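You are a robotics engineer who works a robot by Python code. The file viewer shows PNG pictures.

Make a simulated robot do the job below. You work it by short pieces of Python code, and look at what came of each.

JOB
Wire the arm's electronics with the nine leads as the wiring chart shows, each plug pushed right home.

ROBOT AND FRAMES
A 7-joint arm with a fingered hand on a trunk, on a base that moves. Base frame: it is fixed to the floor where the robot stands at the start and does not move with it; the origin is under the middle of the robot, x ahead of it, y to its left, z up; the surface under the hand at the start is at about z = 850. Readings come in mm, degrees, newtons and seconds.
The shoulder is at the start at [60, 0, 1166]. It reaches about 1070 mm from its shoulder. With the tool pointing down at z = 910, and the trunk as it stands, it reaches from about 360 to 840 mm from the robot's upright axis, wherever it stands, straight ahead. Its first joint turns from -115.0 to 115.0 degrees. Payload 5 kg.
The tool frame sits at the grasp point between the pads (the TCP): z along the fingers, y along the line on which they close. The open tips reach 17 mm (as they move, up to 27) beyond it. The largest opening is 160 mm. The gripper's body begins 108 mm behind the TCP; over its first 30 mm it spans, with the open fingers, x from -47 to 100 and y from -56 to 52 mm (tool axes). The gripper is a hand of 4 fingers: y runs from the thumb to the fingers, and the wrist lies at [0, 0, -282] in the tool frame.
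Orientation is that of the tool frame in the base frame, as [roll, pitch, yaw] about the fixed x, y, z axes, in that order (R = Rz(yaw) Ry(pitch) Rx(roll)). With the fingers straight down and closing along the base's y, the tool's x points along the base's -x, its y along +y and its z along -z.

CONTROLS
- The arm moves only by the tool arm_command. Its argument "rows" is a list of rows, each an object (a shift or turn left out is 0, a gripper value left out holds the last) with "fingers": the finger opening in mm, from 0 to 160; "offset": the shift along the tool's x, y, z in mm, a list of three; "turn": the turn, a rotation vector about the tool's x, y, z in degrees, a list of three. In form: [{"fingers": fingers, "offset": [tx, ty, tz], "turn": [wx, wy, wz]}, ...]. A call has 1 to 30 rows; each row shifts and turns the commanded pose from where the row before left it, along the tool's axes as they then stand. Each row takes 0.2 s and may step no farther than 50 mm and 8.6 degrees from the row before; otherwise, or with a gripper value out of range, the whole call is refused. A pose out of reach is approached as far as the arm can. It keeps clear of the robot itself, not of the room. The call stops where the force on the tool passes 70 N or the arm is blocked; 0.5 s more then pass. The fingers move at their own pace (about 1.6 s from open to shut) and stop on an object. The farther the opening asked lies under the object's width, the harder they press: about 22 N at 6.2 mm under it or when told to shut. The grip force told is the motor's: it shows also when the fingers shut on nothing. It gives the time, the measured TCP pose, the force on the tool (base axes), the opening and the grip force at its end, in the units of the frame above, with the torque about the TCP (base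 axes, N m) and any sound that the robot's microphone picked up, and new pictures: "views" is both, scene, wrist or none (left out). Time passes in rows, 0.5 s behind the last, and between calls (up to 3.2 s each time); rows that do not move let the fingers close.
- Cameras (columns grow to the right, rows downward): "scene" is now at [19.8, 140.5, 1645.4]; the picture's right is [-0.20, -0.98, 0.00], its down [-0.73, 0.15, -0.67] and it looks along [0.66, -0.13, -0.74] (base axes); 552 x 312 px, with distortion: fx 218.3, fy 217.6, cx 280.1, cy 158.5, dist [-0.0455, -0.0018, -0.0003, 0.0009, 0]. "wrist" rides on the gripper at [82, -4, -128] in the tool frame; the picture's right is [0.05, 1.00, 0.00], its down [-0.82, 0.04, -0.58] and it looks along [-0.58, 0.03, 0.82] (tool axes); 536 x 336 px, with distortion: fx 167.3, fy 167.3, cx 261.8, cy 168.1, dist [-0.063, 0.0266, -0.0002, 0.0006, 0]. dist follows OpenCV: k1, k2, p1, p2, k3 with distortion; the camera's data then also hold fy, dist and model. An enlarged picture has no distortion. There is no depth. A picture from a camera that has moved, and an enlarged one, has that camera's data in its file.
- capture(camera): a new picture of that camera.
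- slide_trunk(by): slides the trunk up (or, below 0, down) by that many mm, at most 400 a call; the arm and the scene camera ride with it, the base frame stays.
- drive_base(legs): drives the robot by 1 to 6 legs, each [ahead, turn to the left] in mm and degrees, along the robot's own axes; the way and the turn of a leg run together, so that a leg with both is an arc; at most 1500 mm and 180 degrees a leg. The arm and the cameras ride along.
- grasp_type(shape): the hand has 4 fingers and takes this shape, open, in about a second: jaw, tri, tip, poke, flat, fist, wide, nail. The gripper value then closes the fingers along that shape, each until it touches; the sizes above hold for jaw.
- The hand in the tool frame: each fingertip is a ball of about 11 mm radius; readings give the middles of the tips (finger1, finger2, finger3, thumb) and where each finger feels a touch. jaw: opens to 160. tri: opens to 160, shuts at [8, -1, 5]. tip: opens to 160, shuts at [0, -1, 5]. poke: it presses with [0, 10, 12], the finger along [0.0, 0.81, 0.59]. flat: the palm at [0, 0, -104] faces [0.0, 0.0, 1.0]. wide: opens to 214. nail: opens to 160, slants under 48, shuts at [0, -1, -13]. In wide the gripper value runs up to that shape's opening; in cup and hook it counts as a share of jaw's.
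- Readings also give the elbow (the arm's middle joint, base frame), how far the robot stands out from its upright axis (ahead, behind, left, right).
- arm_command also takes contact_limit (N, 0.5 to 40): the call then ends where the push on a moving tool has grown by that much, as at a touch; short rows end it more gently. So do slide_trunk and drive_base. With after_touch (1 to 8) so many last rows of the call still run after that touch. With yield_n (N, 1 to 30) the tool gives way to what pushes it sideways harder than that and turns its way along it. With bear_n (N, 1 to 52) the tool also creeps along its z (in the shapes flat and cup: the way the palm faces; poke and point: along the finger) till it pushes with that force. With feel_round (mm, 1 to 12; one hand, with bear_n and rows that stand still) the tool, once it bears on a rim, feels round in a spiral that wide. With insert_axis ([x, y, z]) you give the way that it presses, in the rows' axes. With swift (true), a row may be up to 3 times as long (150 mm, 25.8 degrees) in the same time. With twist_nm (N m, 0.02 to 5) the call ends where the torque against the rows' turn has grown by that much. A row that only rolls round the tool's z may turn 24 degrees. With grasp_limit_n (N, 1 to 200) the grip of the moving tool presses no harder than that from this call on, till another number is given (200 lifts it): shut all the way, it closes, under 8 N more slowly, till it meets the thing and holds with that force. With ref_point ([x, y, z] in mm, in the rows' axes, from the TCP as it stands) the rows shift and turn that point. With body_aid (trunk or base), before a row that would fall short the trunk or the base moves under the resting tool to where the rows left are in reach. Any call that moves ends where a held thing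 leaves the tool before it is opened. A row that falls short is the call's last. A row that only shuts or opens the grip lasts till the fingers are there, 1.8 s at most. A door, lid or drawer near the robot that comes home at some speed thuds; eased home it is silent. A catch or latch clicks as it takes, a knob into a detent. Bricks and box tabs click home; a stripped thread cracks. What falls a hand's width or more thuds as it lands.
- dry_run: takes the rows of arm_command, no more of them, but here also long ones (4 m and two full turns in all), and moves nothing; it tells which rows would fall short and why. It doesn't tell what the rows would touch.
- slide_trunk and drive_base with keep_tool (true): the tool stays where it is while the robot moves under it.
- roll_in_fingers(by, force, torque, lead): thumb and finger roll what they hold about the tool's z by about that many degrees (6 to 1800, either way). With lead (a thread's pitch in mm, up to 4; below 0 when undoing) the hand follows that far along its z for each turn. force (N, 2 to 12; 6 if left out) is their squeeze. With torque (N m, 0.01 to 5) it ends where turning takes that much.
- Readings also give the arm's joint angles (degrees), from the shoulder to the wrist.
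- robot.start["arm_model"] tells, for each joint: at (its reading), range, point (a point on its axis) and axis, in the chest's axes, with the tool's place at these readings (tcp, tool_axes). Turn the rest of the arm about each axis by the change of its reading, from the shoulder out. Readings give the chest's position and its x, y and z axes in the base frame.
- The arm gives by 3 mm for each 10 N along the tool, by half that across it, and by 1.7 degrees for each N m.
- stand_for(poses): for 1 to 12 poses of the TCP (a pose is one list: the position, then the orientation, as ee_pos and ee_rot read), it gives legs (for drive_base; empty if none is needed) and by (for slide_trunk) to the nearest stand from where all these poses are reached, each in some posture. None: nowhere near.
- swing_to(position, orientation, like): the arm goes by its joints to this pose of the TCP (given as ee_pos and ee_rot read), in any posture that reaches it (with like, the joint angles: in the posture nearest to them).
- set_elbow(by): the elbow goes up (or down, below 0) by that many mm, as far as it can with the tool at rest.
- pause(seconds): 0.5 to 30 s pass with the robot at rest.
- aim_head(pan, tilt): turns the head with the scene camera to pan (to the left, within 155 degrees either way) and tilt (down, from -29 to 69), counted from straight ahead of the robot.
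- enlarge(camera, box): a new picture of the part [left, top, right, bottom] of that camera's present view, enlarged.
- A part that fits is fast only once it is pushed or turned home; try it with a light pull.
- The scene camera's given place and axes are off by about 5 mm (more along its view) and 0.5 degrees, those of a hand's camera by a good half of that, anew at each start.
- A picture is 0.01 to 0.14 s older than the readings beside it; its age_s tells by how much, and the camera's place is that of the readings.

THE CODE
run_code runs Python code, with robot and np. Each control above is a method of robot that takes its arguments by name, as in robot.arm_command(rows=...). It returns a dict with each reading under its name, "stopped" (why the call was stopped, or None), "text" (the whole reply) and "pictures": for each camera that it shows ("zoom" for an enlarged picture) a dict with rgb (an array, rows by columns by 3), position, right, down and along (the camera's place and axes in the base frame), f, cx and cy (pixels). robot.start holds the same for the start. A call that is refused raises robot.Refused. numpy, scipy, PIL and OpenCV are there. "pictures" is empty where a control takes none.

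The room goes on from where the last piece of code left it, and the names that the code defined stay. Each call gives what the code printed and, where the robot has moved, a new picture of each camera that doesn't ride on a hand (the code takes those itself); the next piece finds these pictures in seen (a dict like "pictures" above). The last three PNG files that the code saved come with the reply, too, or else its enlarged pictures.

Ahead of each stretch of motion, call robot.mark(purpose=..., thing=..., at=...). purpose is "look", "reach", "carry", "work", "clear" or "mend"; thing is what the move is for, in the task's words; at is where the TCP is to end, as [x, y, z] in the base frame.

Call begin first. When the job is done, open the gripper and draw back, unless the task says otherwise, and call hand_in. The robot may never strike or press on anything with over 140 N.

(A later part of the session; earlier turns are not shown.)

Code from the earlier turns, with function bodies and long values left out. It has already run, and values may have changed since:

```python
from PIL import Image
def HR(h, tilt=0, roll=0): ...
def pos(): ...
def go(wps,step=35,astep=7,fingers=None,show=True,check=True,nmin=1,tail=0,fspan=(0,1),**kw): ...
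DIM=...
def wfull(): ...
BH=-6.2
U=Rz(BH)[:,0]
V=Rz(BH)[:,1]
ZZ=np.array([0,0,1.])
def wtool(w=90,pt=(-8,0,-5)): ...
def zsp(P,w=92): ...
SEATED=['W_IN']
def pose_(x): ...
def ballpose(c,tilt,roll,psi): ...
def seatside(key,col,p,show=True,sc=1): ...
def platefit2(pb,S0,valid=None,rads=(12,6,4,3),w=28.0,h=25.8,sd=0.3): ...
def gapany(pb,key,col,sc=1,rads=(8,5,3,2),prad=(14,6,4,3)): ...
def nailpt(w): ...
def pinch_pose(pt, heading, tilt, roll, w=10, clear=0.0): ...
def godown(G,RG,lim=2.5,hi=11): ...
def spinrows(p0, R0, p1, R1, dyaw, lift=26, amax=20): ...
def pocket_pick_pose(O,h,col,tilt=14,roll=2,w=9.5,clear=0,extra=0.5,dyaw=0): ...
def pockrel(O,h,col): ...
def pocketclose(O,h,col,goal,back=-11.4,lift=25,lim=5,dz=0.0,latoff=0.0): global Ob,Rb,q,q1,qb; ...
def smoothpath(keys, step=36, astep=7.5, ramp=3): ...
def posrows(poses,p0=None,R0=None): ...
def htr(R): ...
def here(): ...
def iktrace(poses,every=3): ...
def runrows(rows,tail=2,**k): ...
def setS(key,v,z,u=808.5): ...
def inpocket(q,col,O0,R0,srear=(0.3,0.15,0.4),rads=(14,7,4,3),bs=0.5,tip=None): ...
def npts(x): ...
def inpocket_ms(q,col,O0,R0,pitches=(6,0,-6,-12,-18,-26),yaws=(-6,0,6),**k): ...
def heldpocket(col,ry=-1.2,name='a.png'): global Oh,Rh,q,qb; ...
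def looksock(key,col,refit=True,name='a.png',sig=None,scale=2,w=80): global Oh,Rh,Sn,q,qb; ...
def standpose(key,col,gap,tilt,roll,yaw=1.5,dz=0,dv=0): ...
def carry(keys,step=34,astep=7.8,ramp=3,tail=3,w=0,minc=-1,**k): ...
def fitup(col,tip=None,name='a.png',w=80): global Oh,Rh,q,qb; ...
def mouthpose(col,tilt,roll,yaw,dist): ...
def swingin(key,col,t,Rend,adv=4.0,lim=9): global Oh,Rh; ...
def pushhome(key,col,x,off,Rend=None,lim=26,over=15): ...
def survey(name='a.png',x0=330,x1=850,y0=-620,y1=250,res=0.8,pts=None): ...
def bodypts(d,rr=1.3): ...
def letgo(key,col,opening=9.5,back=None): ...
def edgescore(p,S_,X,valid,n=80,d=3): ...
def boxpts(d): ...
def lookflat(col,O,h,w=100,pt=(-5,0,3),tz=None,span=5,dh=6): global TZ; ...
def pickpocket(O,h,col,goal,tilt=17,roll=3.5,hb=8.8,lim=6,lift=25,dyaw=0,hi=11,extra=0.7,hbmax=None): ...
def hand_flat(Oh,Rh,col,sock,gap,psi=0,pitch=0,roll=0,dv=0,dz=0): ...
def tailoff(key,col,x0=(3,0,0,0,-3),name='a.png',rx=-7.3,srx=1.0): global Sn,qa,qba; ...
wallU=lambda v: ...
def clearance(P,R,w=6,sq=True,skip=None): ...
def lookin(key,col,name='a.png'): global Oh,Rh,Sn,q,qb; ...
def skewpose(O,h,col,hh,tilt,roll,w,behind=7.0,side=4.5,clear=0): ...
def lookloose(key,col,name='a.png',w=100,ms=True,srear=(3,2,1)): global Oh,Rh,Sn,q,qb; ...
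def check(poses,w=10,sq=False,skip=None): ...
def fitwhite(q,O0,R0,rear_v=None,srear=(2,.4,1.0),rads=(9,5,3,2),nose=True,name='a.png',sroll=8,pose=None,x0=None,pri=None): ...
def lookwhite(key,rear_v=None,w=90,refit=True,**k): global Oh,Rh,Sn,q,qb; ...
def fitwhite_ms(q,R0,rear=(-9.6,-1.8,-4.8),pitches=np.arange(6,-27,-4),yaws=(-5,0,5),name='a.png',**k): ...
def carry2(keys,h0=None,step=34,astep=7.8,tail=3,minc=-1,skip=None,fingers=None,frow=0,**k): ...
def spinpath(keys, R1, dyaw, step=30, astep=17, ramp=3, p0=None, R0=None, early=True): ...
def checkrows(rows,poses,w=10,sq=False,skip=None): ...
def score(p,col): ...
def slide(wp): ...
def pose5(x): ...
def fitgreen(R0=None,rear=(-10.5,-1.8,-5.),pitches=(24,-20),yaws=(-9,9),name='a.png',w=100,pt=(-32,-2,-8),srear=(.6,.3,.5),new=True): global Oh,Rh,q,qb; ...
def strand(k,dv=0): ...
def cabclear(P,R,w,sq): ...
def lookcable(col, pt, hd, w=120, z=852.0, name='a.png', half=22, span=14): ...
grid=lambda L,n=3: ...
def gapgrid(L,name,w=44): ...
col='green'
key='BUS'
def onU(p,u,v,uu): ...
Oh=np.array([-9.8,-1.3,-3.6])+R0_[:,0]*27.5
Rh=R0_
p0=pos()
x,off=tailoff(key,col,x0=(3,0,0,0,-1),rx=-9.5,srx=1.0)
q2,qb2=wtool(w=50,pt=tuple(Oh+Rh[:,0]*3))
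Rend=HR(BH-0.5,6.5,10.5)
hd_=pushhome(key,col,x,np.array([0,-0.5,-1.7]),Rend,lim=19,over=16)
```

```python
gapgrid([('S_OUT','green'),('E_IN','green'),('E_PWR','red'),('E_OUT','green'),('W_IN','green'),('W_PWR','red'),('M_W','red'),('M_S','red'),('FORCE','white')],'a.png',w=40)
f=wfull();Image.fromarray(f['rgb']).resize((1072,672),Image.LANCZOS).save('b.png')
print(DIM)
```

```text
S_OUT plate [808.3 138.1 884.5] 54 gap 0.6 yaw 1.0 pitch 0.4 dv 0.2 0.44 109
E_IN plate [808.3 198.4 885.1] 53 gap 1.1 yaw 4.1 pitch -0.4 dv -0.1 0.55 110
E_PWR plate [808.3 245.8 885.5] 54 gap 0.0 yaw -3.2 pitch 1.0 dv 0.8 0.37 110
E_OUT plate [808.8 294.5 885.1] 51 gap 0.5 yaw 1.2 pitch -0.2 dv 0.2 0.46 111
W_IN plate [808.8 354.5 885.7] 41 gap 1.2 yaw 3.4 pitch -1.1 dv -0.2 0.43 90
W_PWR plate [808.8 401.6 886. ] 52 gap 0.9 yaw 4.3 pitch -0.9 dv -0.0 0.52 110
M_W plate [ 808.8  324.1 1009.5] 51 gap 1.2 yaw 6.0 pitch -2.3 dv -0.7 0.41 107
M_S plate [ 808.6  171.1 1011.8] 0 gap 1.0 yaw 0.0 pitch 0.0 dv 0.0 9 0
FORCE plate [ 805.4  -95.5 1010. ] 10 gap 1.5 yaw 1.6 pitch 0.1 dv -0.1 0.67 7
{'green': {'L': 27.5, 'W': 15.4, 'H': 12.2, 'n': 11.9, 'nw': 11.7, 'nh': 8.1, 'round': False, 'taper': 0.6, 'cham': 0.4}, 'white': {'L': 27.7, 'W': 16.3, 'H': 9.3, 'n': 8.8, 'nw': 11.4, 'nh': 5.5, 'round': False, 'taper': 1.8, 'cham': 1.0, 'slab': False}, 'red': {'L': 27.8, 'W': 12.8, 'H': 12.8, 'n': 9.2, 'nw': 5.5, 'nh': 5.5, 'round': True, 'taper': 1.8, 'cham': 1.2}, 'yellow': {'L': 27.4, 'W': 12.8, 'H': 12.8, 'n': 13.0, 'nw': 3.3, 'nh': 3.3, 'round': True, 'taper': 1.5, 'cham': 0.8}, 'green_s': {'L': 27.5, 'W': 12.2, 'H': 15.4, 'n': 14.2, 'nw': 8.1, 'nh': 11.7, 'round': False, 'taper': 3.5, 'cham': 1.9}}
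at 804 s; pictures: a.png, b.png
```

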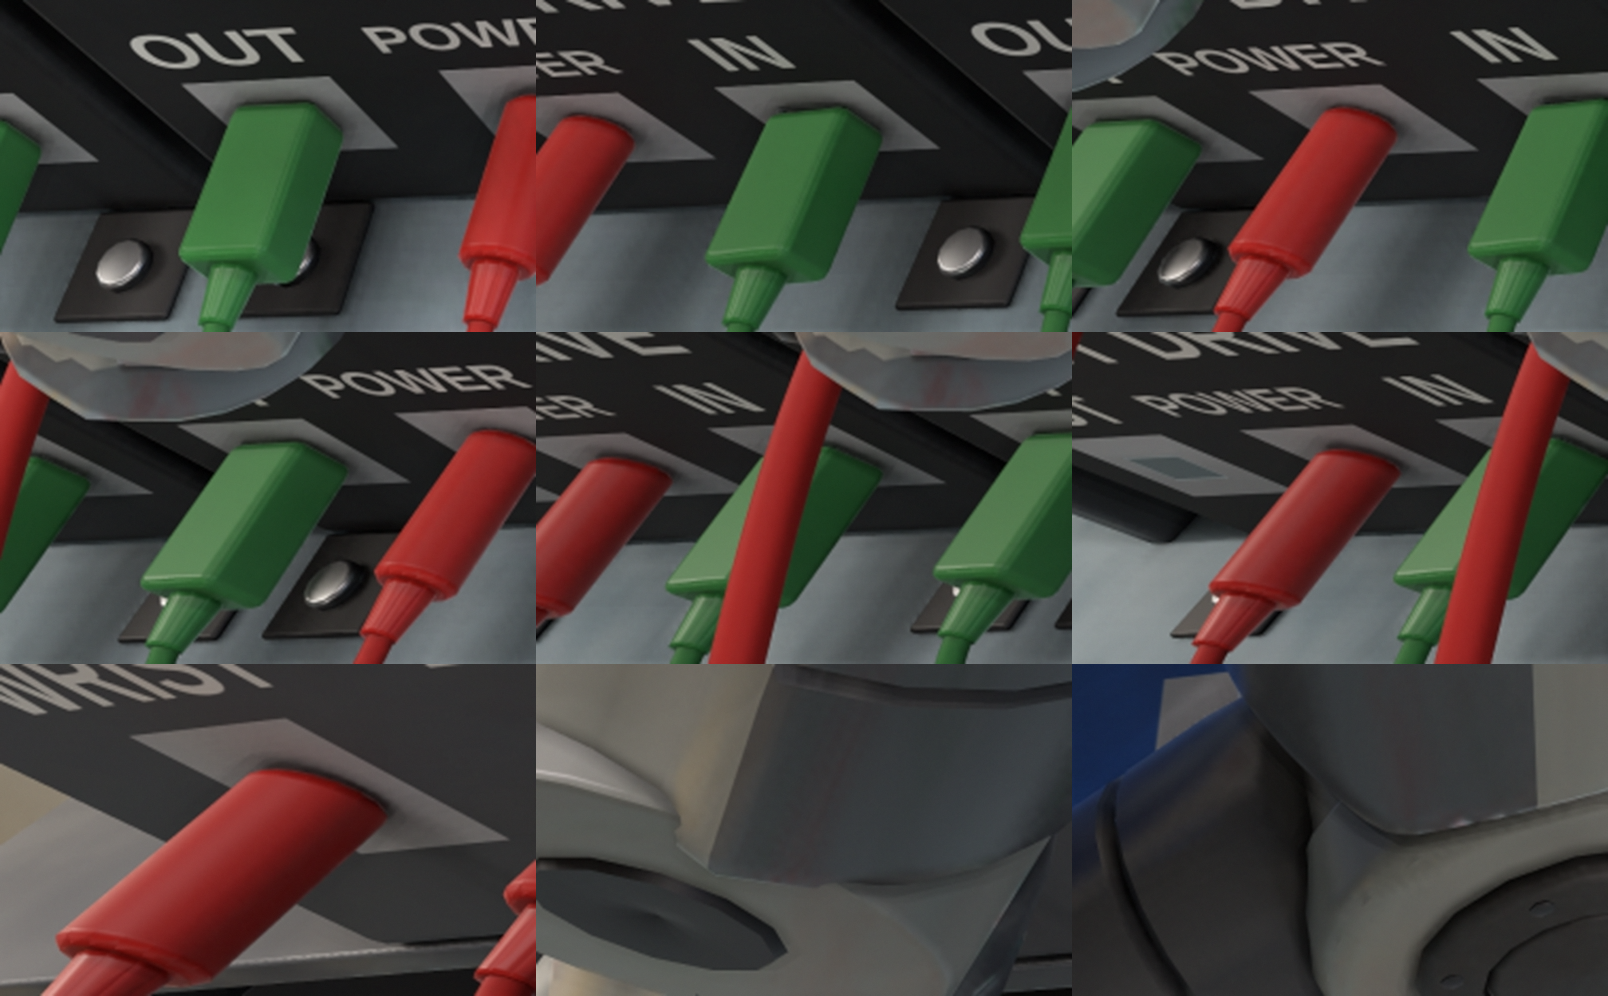

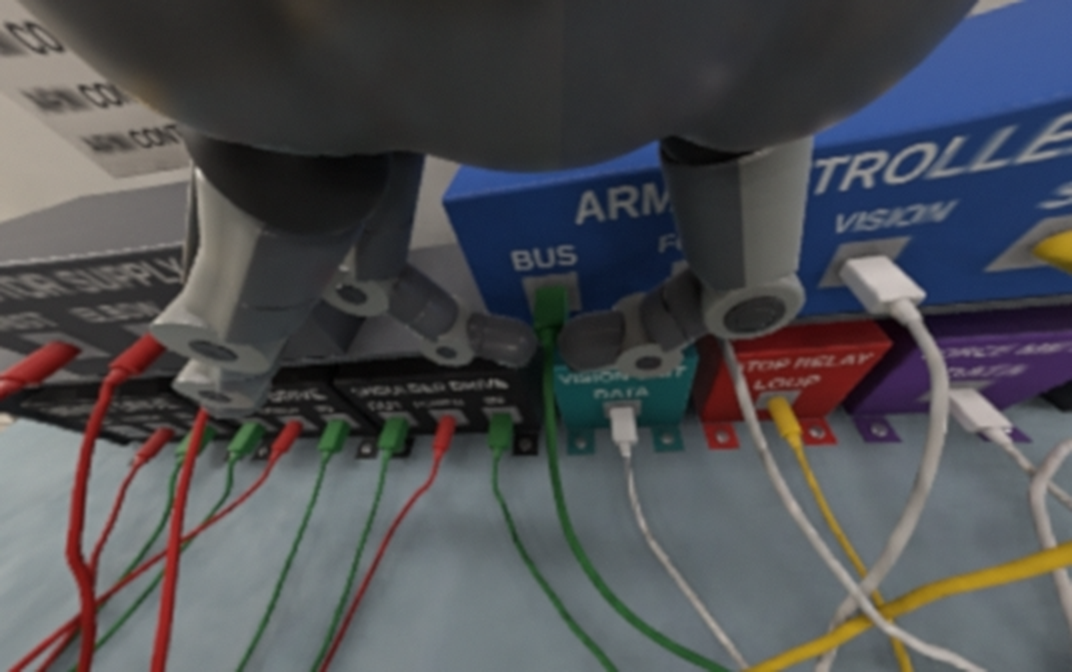

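```python
p0=pos();Pend=np.array([640,-70,1135.])
robot.mark(purpose='clear',thing='wired electronics',at=[float(v) for v in Pend])
r=carry2([(p0-U*12+ZZ*26-V*2,BH-0.5,6.5,10),(p0-U*60+ZZ*90,BH,7,5),(Pend,BH,8,0)],step=28,astep=5,tail=3,skip='BUS',fingers=100,frow=4) if False else None
poses=smoothpath([here(),(p0-U*12+ZZ*26-V*2,BH-0.5,6.5,10),(p0-U*60+ZZ*90,BH,7,5),(Pend,BH,8,0)],step=28,astep=5)
rows,ok=check(poses,w=9.5,skip='BUS');assert ok
k_=next(i for i,(p_,_) in enumerate(poses) if p_[2]>1060);rows[k_]['fingers']=100.
r=runrows(rows,tail=3)
f=wfull();Image.fromarray(f['rgb']).resize((1072,672),Image.LANCZOS).save('b.png')
gapgrid([('M_W','red'),('M_E','red'),('M_S','red'),('BUS','green'),('FORCE','white'),('VISION','white'),('STOP','yellow'),('LOOP','yellow'),('F_DATA','white')],'a.png',w=44)
p3=zsp(np.array([720,0,930.]),w=250);Image.fromarray(p3['rgb']).resize((1104,624),Image.LANCZOS).save('c.png')
```

```text
10 every row is in reach {}
| t=807.0 ee_pos=[640.0, -69.6, 1134.9] ee_rot=[-180.0, 7.9, 173.9] contact_force=[-0.4, -0.1, 0.5] moment=[0.0, -0.04, 0.0] gripper_width=96.3 finger_force=0.0 fingertips=[[30.1, 123.5, -14.5], [0.1, 60.0, 6.6], [-30.0, 118.8, -10.0], [-0.4, -62.3, 4.4]] joint angles=[65.9, 7.3, 61.0, 112.4, -25.8, 66.1, -103.5]
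    {'mean force': [0.08, 0.12, -0.01], "joints allow a turn about the tool's z of": [280.0, -90.0]}
M_W plate [  808.8   303.7 50151.2] 0 gap 1.0 yaw 0.0 pitch 0.0 dv 0.0 9 0
M_E plate [ 808.6  251.9 1012.4] 19 gap -1.0 yaw 0.1 pitch -0.0 dv -0.0 1.24 4
M_S plate [ 808.6  173.5 1009.1] 13 gap 1.0 yaw 0.0 pitch 0.0 dv 0.0 9 0
BUS plate [ 806.8  -21.3 1009.5] 61 gap 0.0 yaw -0.2 pitch -0.3 dv 0.4 0.31 111
FORCE plate [ 805.4  -95.6 1010.2] 61 gap 0.4 yaw 0.1 pitch -0.2 dv 0.3 0.3 109
VISION plate [ 805.6 -174.1 1485. ] 0 gap 1.0 yaw 0.0 pitch 0.0 dv 0.0 9 0
STOP plate [ 804.5 -235.8 1008.8] 7 gap 0.4 yaw 6.6 pitch 0.9 dv -0.5 1.02 40
LOOP plate [ 806.3 -177.8  876. ] 7 gap 2.3 yaw -7.8 pitch -0.3 dv 0.8 1.36 38
F_DATA plate [ 803.9 -282.9  887.2] 56 gap 0.5 yaw -1.1 pitch 0.1 dv 0.2 0.18 102
at 807 s; pictures: scene, b.png, a.png, c.png
```

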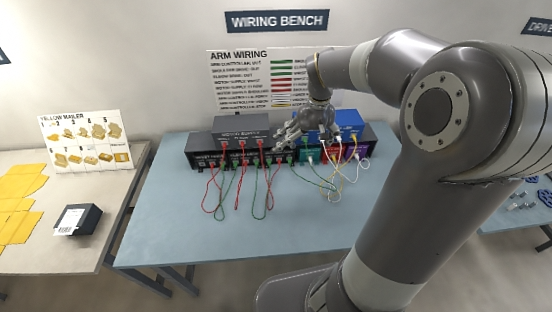

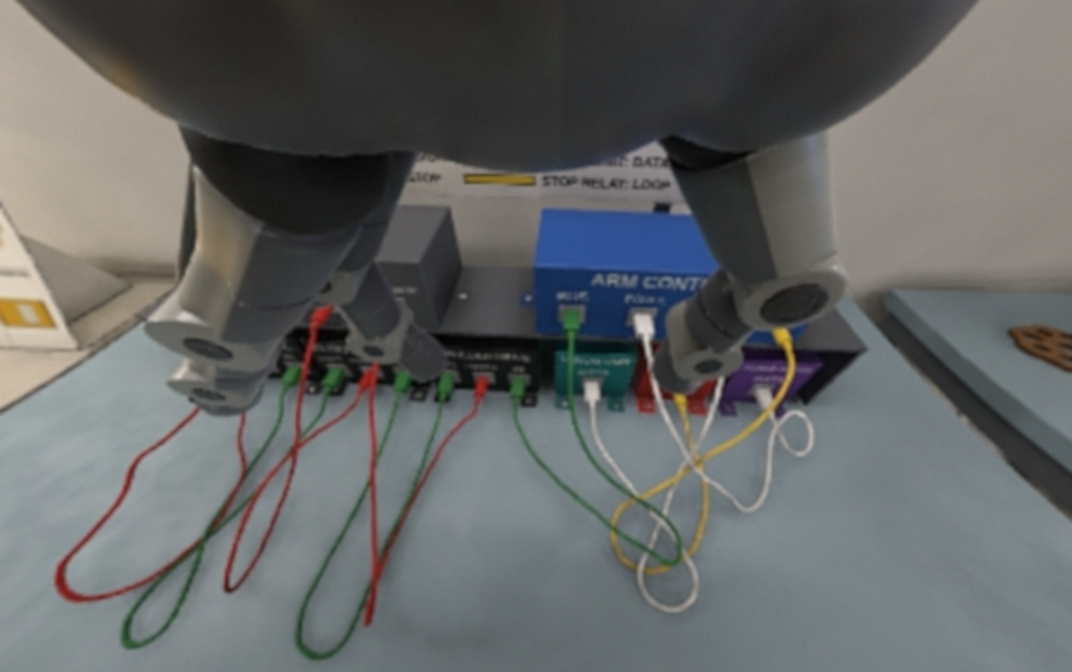

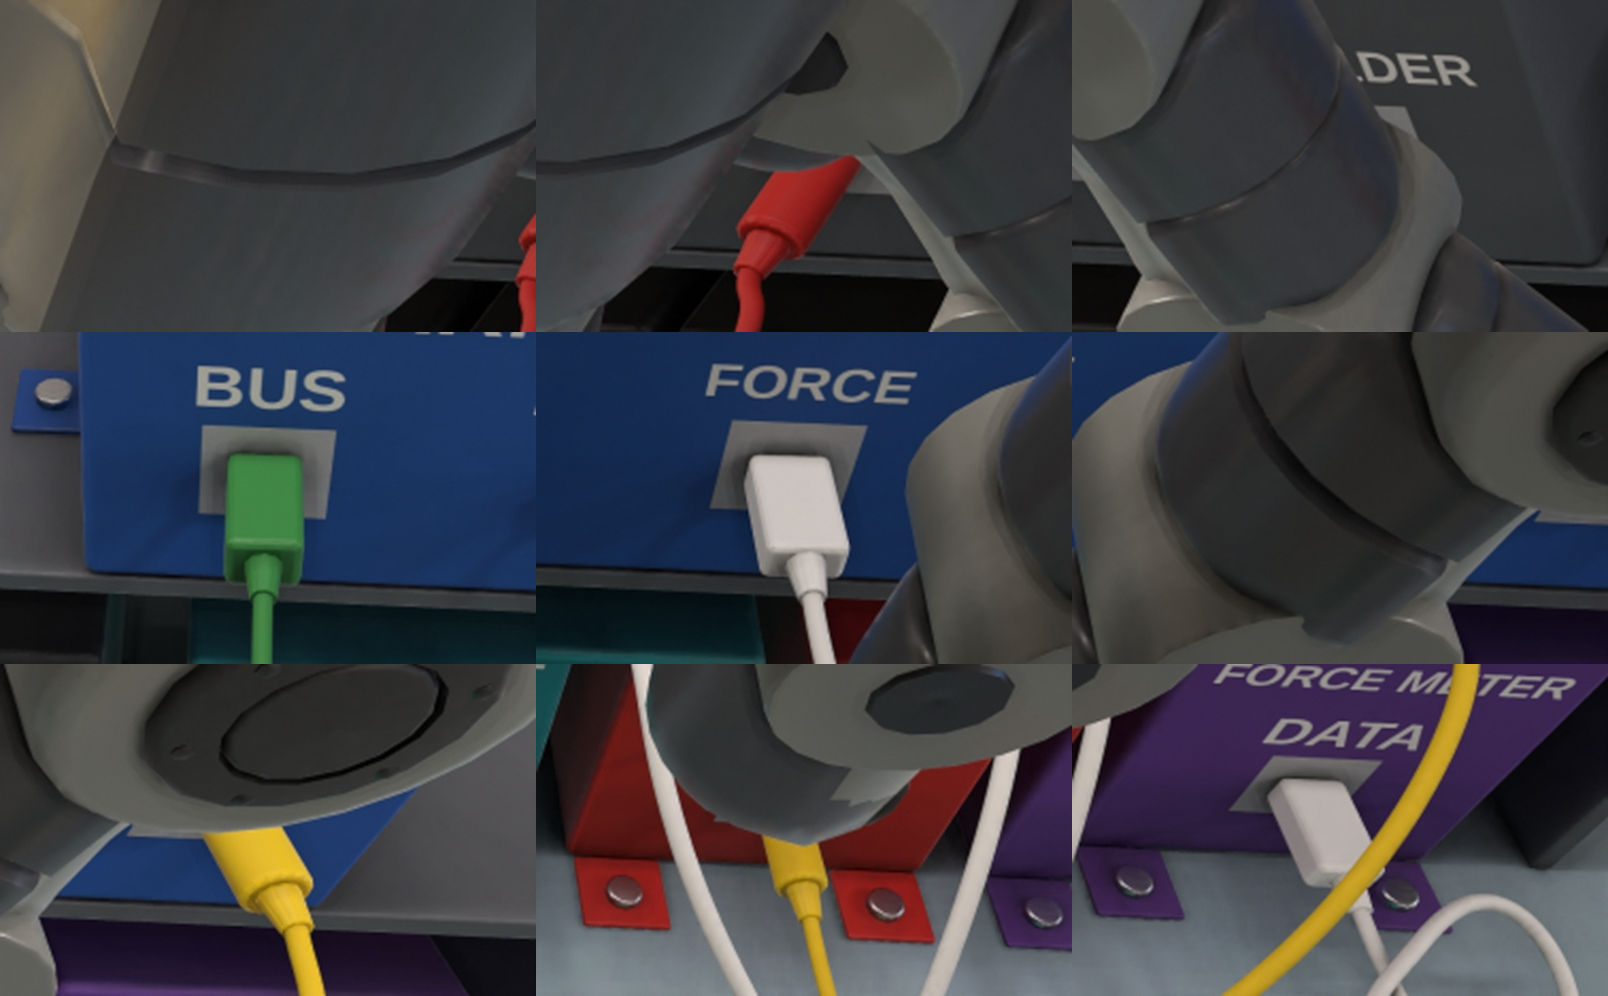

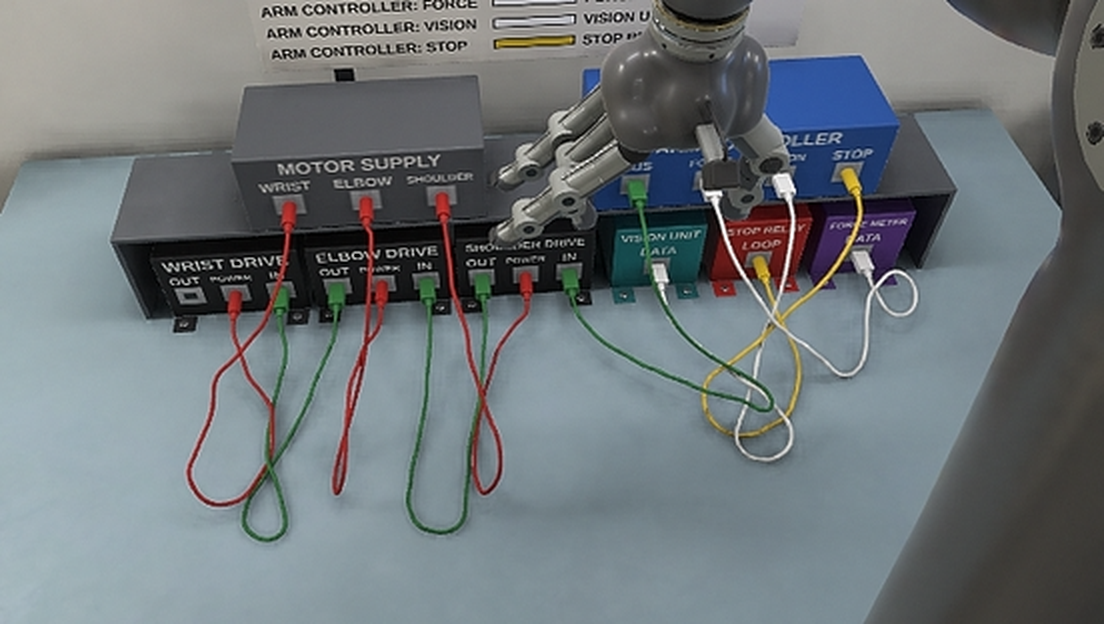

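```python
from PIL import Image
r = robot.capture(camera="scene")
p = r["pictures"]["scene"]
Image.fromarray(np.asarray(p["rgb"]).astype("uint8")).resize((1104,624), Image.LANCZOS).save("final_scene.png")
print(r["text"][:900])
H,W = np.asarray(p["rgb"]).shape[:2]
z = robot.enlarge(camera="scene", box=[int(W*0.28), int(H*0.22), int(W*0.72), int(H*0.78)])
Image.fromarray(np.asarray(z["pictures"]["zoom"]["rgb"]).astype("uint8")).save("final_zoom.png")
w = robot.capture(camera="wrist")
Image.fromarray(np.asarray(w["pictures"]["wrist"]["rgb"]).astype("uint8")).resize((1072,672), Image.LANCZOS).save("final_wrist.png")
```

```text
taken
at 807 s; pictures: final_scene.png, final_zoom.png, final_wrist.png
```

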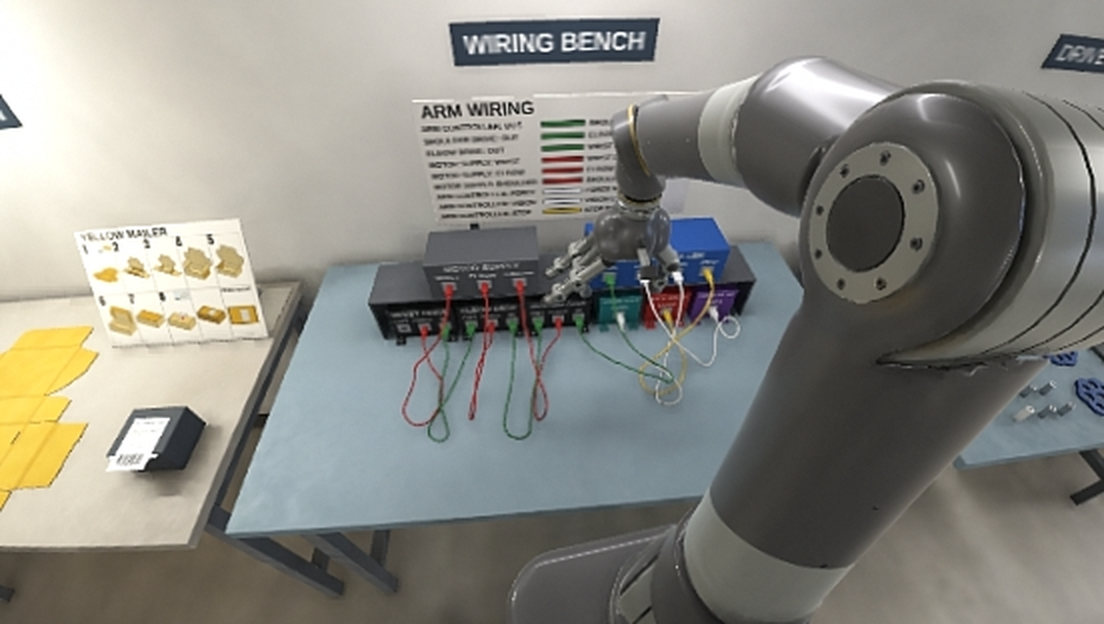

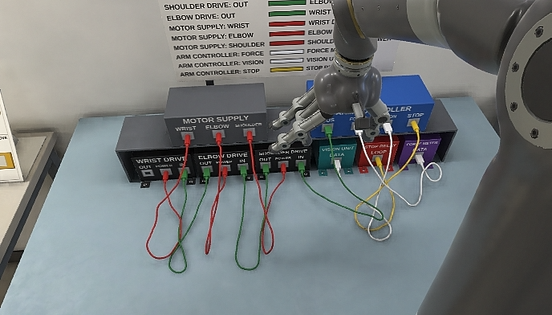

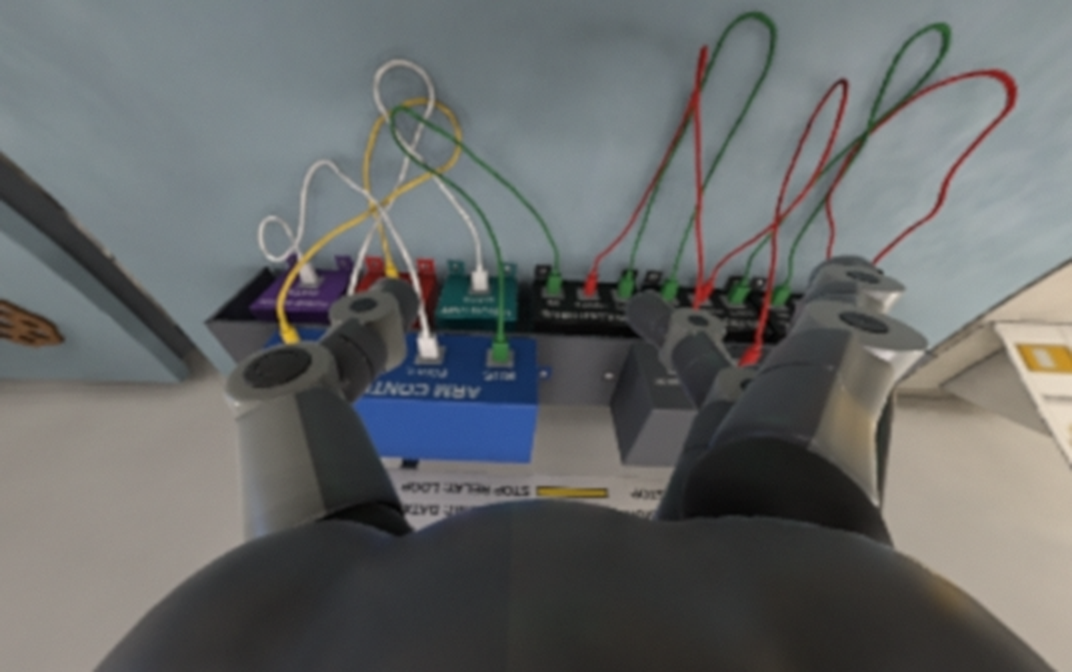

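Request:
hand_in()

```text
Handed in.
```

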